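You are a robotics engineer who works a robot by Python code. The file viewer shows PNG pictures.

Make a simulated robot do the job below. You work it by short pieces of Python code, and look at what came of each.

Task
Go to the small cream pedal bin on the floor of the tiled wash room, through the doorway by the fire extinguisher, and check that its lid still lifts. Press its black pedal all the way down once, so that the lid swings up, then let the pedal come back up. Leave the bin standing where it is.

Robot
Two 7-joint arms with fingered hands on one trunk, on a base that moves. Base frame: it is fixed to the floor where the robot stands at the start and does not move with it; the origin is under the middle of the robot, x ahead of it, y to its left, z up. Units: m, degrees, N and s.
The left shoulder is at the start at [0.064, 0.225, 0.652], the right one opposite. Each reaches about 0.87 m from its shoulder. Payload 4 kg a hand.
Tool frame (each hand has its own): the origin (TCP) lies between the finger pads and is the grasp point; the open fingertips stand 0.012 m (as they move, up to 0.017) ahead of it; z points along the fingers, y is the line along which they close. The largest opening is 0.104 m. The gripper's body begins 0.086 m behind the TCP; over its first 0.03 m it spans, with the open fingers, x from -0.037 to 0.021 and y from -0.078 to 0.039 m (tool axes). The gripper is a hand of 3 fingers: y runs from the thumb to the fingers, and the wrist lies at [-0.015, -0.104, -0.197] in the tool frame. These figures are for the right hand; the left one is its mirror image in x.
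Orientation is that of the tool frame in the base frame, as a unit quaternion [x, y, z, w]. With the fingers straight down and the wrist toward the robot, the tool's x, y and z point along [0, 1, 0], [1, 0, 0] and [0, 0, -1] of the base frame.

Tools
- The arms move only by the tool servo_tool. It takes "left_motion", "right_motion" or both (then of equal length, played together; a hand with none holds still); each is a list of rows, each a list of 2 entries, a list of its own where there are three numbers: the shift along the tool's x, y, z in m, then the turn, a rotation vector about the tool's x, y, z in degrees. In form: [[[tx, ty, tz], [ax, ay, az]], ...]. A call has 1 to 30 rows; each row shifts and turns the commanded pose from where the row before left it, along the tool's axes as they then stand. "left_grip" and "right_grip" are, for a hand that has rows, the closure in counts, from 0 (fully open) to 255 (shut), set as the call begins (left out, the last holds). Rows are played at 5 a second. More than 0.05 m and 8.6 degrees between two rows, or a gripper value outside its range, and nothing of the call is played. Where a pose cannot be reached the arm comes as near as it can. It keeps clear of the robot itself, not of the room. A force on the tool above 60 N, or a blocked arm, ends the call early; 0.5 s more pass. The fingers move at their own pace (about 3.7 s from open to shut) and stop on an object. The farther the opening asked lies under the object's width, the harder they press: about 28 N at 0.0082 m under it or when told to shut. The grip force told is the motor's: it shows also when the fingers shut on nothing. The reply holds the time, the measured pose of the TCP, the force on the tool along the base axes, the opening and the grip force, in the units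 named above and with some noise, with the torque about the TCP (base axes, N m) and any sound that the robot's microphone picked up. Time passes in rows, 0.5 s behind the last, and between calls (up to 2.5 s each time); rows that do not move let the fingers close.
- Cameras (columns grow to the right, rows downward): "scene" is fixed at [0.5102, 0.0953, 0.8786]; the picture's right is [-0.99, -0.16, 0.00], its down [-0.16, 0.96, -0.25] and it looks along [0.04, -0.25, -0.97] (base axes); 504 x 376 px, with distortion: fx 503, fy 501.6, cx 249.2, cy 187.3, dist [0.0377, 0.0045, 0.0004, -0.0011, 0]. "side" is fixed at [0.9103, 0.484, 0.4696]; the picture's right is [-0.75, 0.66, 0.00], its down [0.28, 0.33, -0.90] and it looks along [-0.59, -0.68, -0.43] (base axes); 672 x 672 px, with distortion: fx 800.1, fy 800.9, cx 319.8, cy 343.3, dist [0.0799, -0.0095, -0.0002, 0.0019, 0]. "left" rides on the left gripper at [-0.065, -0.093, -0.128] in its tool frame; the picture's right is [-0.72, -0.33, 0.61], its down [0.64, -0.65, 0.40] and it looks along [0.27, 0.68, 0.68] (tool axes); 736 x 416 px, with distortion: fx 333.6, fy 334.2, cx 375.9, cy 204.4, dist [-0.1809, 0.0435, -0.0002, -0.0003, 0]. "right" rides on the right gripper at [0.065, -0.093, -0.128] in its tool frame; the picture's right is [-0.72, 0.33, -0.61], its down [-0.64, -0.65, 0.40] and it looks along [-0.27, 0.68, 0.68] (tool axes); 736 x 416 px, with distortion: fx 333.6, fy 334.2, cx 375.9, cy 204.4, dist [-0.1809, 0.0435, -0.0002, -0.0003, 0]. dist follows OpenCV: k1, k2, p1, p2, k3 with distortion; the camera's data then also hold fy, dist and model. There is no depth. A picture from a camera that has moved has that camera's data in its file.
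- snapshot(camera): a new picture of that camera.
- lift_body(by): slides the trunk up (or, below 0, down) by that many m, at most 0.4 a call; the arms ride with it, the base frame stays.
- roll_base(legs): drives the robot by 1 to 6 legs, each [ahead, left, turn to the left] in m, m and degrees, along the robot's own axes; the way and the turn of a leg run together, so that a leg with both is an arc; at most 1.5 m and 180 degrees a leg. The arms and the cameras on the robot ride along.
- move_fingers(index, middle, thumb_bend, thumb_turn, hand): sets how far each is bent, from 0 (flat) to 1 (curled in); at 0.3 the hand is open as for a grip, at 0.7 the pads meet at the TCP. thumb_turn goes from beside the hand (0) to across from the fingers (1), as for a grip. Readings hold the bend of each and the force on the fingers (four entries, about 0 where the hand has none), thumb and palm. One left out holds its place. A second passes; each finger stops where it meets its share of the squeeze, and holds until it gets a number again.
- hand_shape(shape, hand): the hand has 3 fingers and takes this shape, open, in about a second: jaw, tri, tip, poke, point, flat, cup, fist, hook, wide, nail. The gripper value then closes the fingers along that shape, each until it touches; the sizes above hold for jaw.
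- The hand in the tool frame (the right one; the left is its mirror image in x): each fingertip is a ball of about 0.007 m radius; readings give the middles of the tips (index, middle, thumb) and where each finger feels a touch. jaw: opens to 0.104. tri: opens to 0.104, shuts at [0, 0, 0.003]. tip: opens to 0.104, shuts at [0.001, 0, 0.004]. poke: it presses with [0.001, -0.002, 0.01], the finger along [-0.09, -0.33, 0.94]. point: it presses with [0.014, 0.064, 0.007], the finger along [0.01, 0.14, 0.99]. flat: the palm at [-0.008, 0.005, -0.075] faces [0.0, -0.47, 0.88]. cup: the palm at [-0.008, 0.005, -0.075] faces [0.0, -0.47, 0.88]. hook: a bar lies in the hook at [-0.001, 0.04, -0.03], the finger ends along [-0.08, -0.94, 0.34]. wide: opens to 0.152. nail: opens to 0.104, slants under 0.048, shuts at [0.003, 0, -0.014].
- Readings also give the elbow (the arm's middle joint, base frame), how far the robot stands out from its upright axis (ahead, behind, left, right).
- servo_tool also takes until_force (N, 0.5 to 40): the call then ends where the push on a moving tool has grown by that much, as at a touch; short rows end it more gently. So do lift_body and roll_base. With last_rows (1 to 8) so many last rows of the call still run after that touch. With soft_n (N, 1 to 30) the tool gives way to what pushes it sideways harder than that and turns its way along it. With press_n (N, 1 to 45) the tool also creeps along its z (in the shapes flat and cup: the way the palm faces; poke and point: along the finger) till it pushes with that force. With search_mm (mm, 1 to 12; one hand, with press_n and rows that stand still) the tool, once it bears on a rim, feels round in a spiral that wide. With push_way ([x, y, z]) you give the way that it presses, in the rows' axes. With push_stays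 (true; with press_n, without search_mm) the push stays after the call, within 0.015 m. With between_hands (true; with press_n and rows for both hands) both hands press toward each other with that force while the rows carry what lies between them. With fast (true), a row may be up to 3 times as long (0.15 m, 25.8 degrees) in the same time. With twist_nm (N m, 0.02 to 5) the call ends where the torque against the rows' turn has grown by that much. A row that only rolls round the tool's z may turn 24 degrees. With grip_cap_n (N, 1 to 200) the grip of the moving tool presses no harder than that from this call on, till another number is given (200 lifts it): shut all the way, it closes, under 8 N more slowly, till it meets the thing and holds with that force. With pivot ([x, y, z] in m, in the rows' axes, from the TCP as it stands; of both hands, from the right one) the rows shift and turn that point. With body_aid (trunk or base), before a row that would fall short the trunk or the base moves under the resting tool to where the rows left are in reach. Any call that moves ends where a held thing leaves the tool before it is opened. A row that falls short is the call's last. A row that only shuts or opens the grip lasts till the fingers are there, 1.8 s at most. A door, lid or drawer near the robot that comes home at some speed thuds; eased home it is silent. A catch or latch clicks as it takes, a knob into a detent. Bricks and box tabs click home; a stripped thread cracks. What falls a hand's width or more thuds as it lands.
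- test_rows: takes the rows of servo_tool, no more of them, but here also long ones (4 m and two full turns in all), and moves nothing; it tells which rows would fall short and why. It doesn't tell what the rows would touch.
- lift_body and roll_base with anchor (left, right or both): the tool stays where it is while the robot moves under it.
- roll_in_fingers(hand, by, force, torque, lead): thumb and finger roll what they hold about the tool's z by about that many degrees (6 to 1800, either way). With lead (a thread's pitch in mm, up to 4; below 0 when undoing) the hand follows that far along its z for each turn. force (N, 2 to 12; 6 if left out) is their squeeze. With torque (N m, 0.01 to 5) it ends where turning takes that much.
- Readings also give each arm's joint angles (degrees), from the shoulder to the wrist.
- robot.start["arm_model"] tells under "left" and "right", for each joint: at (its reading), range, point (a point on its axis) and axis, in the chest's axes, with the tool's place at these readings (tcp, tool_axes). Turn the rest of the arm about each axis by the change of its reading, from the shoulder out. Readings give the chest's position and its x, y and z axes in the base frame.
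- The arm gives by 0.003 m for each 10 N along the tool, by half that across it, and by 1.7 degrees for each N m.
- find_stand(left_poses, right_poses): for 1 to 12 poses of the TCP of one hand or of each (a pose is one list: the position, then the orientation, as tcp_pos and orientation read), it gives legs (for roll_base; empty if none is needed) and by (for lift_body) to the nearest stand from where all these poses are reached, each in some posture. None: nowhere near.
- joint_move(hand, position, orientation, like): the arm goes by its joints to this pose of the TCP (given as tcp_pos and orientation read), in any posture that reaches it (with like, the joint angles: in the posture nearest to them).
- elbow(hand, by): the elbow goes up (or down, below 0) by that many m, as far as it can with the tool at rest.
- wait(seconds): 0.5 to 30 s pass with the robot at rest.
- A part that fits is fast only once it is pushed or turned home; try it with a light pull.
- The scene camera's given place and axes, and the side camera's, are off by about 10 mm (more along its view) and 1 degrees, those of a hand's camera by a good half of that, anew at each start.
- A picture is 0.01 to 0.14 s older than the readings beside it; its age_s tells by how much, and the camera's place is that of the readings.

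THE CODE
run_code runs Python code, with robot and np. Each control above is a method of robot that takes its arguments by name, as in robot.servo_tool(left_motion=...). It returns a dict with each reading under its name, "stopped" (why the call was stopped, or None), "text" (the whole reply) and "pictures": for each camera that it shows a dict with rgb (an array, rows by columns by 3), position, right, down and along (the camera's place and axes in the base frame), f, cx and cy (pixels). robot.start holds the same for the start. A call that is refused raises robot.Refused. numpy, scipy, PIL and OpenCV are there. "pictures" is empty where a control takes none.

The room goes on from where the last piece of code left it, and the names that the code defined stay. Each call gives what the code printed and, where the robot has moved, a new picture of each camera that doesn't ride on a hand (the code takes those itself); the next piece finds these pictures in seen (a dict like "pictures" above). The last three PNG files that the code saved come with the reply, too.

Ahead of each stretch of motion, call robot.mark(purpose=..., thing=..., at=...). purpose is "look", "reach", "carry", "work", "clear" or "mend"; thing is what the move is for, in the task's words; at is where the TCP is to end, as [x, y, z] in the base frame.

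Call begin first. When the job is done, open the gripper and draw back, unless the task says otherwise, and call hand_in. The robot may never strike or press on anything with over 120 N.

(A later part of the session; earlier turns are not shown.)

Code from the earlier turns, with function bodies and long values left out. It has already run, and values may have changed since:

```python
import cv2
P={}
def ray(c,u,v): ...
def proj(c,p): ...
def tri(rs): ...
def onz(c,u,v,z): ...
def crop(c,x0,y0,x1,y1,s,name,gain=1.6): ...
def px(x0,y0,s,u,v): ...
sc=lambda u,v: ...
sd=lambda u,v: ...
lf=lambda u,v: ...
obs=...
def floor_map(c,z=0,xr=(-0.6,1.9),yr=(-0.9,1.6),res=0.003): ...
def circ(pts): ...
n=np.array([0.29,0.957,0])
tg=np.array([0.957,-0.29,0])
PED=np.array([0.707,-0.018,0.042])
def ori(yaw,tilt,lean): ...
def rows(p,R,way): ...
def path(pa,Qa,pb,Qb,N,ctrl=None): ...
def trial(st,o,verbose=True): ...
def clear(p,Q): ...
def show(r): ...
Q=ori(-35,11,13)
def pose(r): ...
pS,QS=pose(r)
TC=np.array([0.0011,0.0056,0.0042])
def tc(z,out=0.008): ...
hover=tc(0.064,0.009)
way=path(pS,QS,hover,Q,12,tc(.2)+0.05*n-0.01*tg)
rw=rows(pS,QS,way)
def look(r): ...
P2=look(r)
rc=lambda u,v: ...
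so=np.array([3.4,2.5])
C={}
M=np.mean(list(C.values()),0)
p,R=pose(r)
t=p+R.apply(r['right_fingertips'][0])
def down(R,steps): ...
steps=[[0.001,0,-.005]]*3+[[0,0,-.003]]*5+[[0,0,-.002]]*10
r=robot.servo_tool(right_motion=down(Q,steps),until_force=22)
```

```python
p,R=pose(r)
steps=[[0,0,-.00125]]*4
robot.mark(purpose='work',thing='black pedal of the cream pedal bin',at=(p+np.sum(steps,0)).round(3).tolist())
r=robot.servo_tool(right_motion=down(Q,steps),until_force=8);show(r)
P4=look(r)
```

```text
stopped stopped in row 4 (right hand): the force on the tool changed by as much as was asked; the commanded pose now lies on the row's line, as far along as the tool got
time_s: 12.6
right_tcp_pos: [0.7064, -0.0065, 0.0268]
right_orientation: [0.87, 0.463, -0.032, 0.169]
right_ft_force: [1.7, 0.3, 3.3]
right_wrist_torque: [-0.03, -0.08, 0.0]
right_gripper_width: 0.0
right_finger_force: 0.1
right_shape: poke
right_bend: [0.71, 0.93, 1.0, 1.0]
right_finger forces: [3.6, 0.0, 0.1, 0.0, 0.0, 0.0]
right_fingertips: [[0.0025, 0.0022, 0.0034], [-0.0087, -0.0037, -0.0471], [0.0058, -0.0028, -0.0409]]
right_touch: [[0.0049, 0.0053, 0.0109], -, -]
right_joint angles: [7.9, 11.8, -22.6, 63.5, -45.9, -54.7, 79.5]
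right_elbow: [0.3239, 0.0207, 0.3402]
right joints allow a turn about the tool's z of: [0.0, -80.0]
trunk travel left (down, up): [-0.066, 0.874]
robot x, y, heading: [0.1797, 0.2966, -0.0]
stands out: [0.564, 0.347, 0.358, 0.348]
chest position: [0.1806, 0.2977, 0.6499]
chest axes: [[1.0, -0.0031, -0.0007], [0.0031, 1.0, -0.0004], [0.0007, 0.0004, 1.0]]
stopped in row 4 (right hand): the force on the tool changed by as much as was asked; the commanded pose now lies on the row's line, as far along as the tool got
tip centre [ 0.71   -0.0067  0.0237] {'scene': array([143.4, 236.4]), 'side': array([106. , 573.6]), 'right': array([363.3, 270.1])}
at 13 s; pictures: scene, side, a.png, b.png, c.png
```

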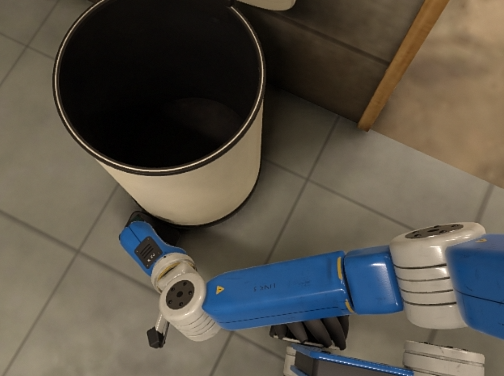

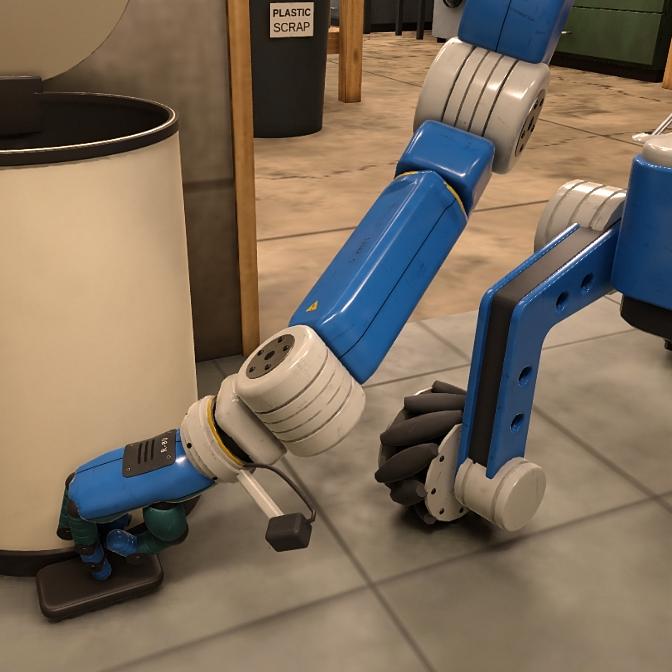

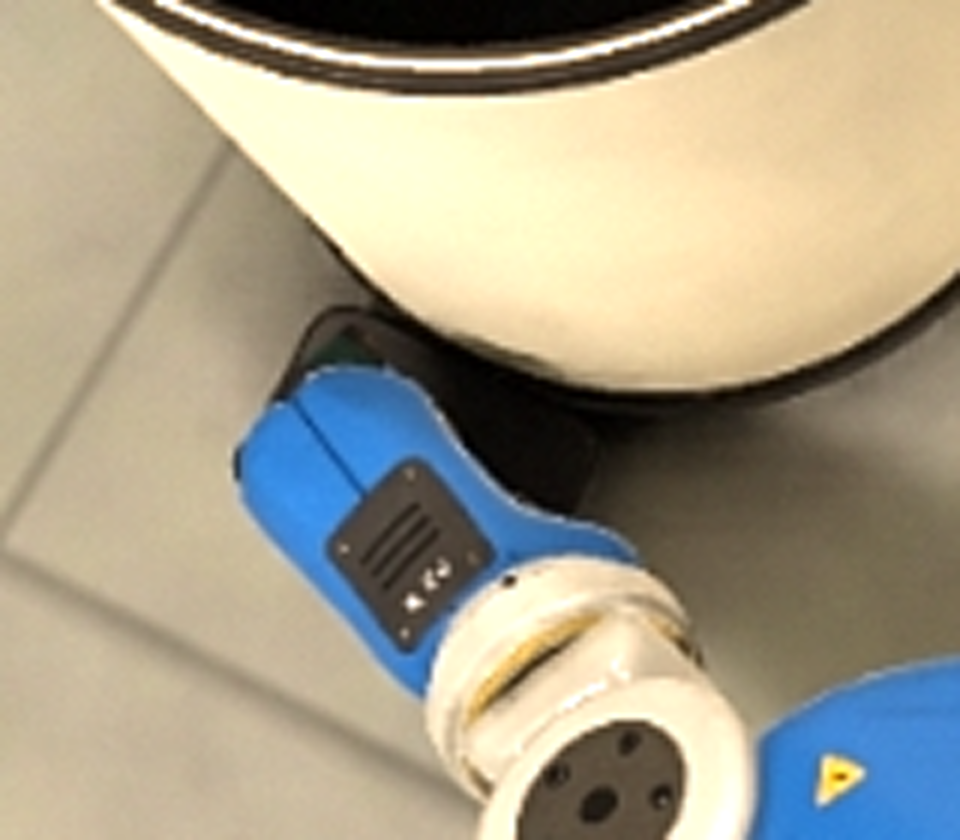

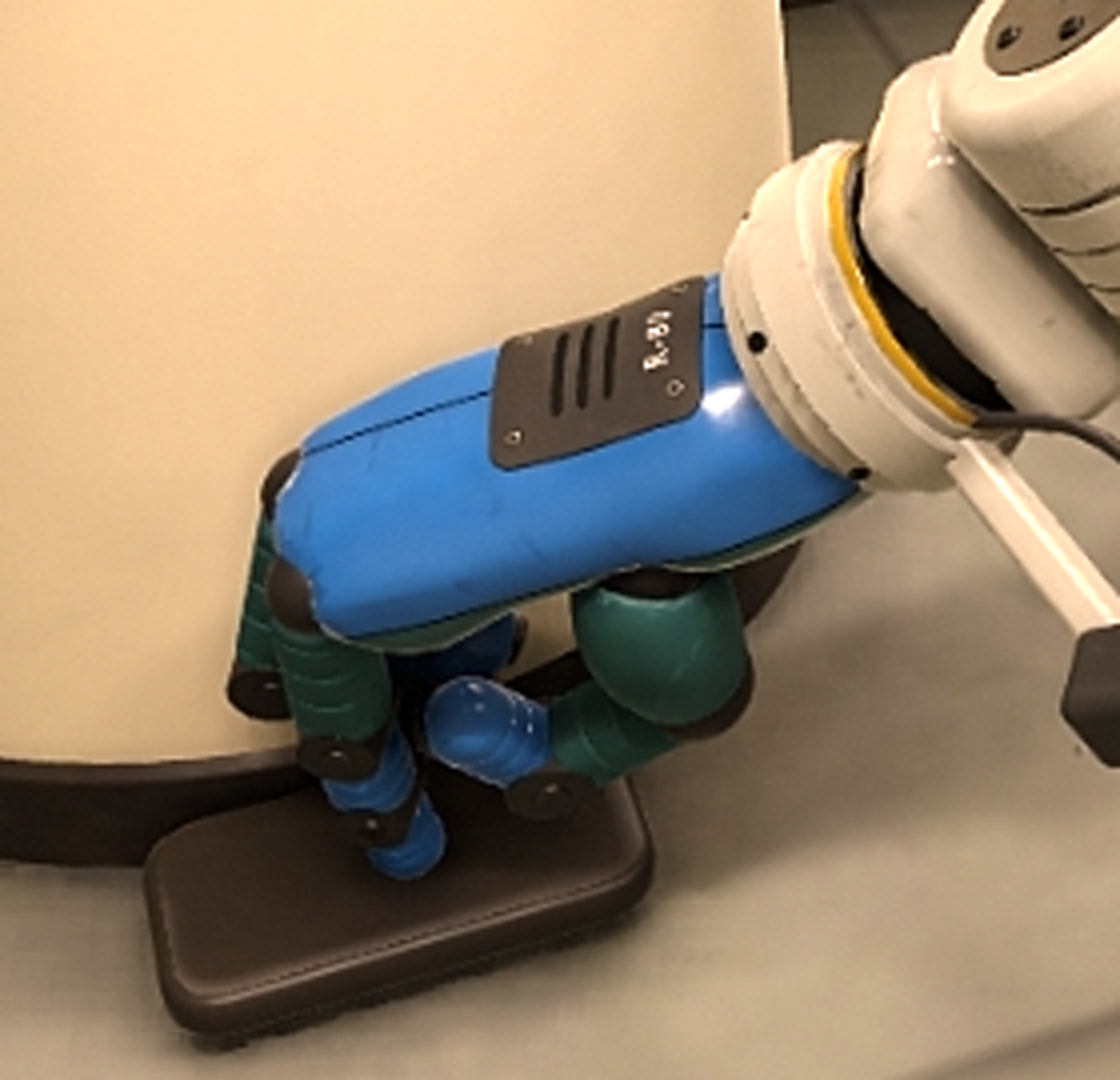

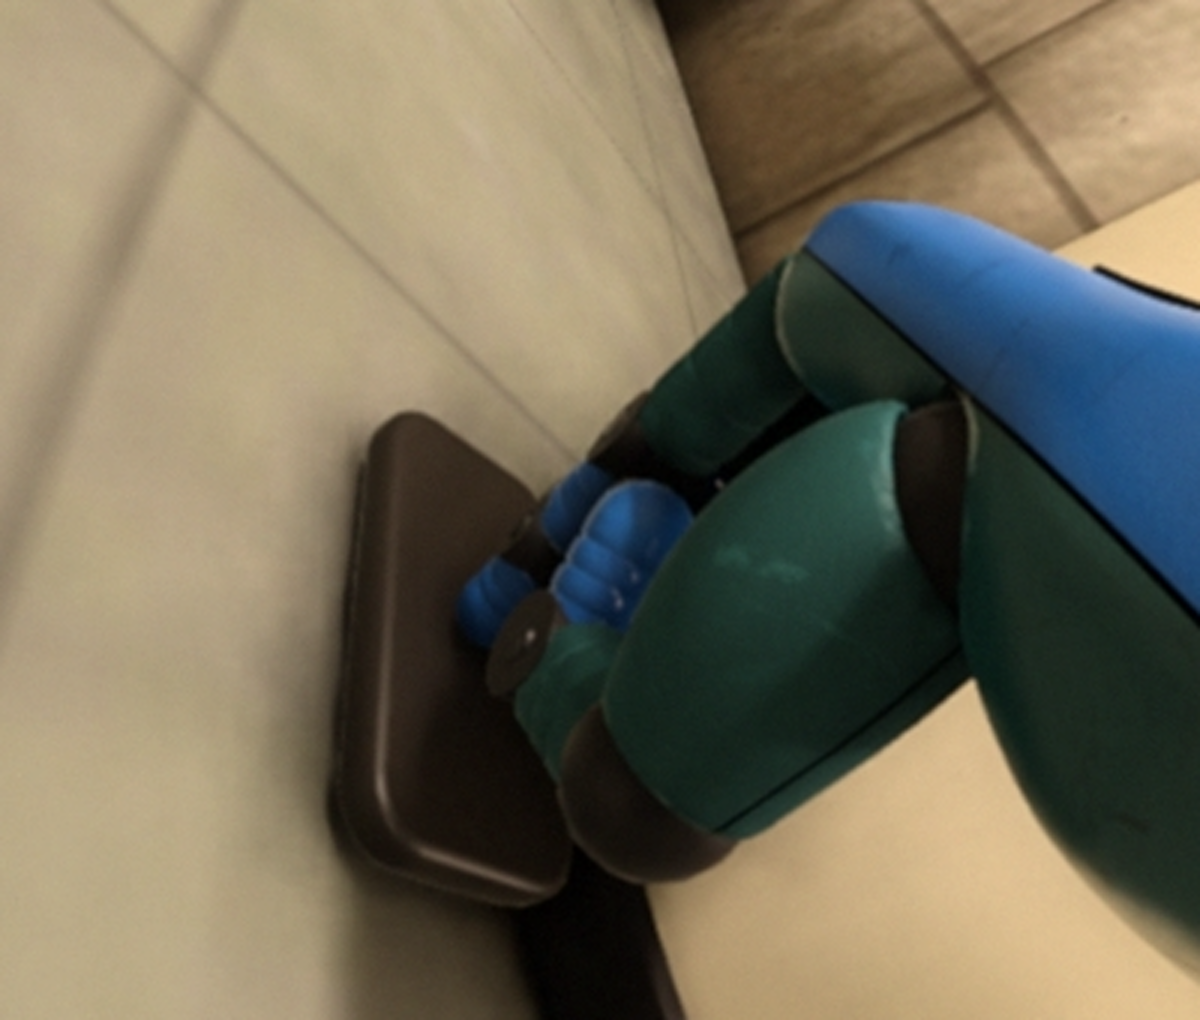

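```python
p,R=pose(r)
way=[(p+[0,0,.003*i],R) for i in range(1,13)]+[(p+[0,0,.044],R)]
end=np.array([0.57,0.13,0.25])
way+=path(way[-1][0],R,end,QS,11,tc(.19)+0.05*n-0.01*tg)
rw=rows(p,R,way)
txt=robot.test_rows(right_motion=rw)['text'];print(txt,min(clear(*w)[0] for w in way))
if txt.startswith('every row'):
    robot.mark(purpose='clear',thing='black pedal of the cream pedal bin',at=end.tolist())
    r=robot.servo_tool(right_motion=rw);show(r)
```

```text
every row is in reach
right fingertips at the last pose, as now bent (base frame): [[0.575, 0.131, 0.247], [0.57, 0.12, 0.297], [0.57, 0.135, 0.291]] 0.013
stopped None
time_s: 17.8
right_tcp_pos: [0.5734, 0.129, 0.2503]
right_orientation: [0.709, 0.705, -0.002, -0.005]
right_ft_force: [0.7, -0.6, 0.3]
right_wrist_torque: [0.01, 0.0, -0.01]
right_gripper_width: 0.0
right_finger_force: 0.0
right_shape: poke
right_bend: [0.71, 0.93, 1.0, 1.0]
right_finger forces: [0.0, 0.0, 0.0, 0.0, 0.0, 0.0]
right_fingertips: [[0.0032, -0.0015, 0.0026], [-0.0087, -0.0037, -0.0471], [0.0058, -0.0028, -0.0409]]
right_joint angles: [-10.6, 26.6, -25.2, 134.1, -0.1, -80.6, 33.8]
right_elbow: [0.2127, -0.0555, 0.3595]
right joints allow a turn about the tool's z of: [50.0, -320.0]
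trunk travel left (down, up): [-0.066, 0.874]
robot x, y, heading: [0.1797, 0.2966, -0.0]
stands out: [0.471, 0.347, 0.358, 0.429]
chest position: [0.1807, 0.2974, 0.65]
chest axes: [[1.0, -0.0032, -0.001], [0.0032, 1.0, 0.0001], [0.001, -0.0001, 1.0]]
heard: thud
at 18 s; pictures: scene, side
```

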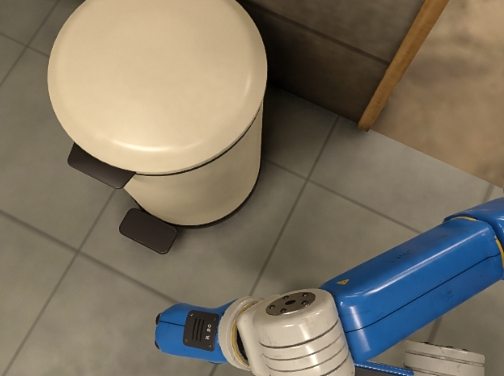

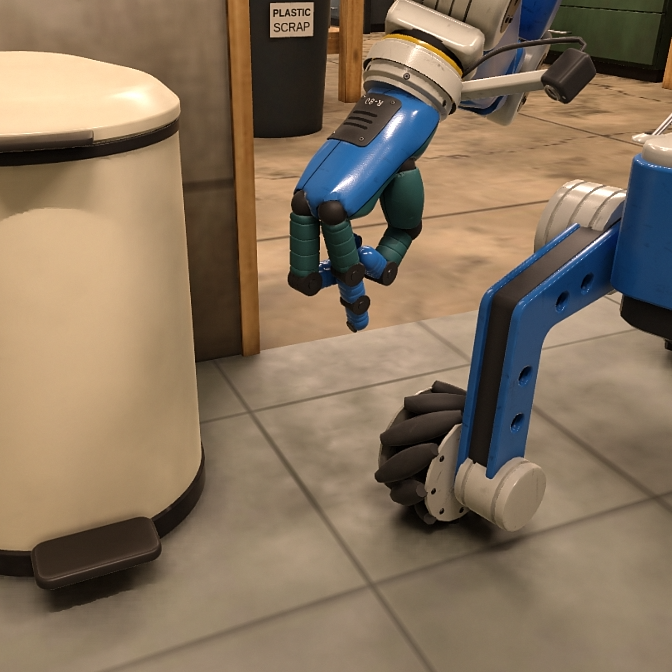

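```python
robot.mark(purpose='clear',thing='black pedal of the cream pedal bin',at=r['right_tcp_pos'])
r=robot.hand_shape(shape='jaw',hand='right');print(r['stopped'],r['right_gripper_width'],r['right_ft_force'])
E={c:robot.snapshot(camera=c)['pictures'][c] for c in ['scene','side']}
for c,(x0,y0,x1,y1) in [('scene',(60,135,145,195)),('scene',(112,200,190,260)),('side',(20,505,175,595)),('side',(20,45,195,175))]:
    g=lambda im:cv2.cvtColor(im,cv2.COLOR_RGB2GRAY)
    m=cv2.matchTemplate(g(E[c]['rgb'])[y0-10:y1+10,x0-10:x1+10],g(P[c]['rgb'])[y0:y1,x0:x1],cv2.TM_CCOEFF_NORMED)
    _,v,_,l=cv2.minMaxLoc(m);print(c,round(v,3),np.array(l)-10)
```

```text
None 0.0931 [-0.2, 0.2, -0.3]
scene 0.999 [0 0]
scene 0.988 [0 0]
side 0.988 [0 0]
side 0.993 [0 0]
at 19 s; pictures: scene, side
```

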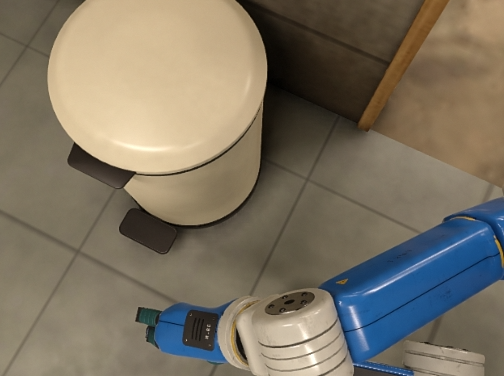

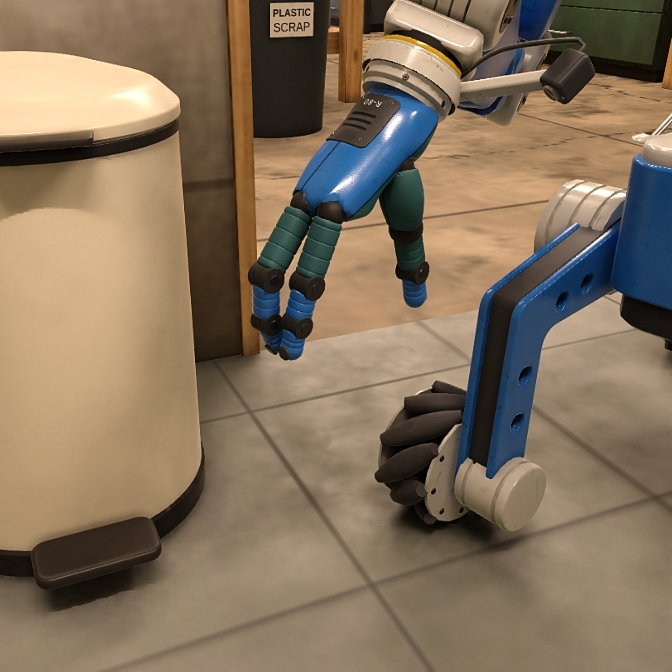

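Request:
hand_in()

```text
Handed in.
```

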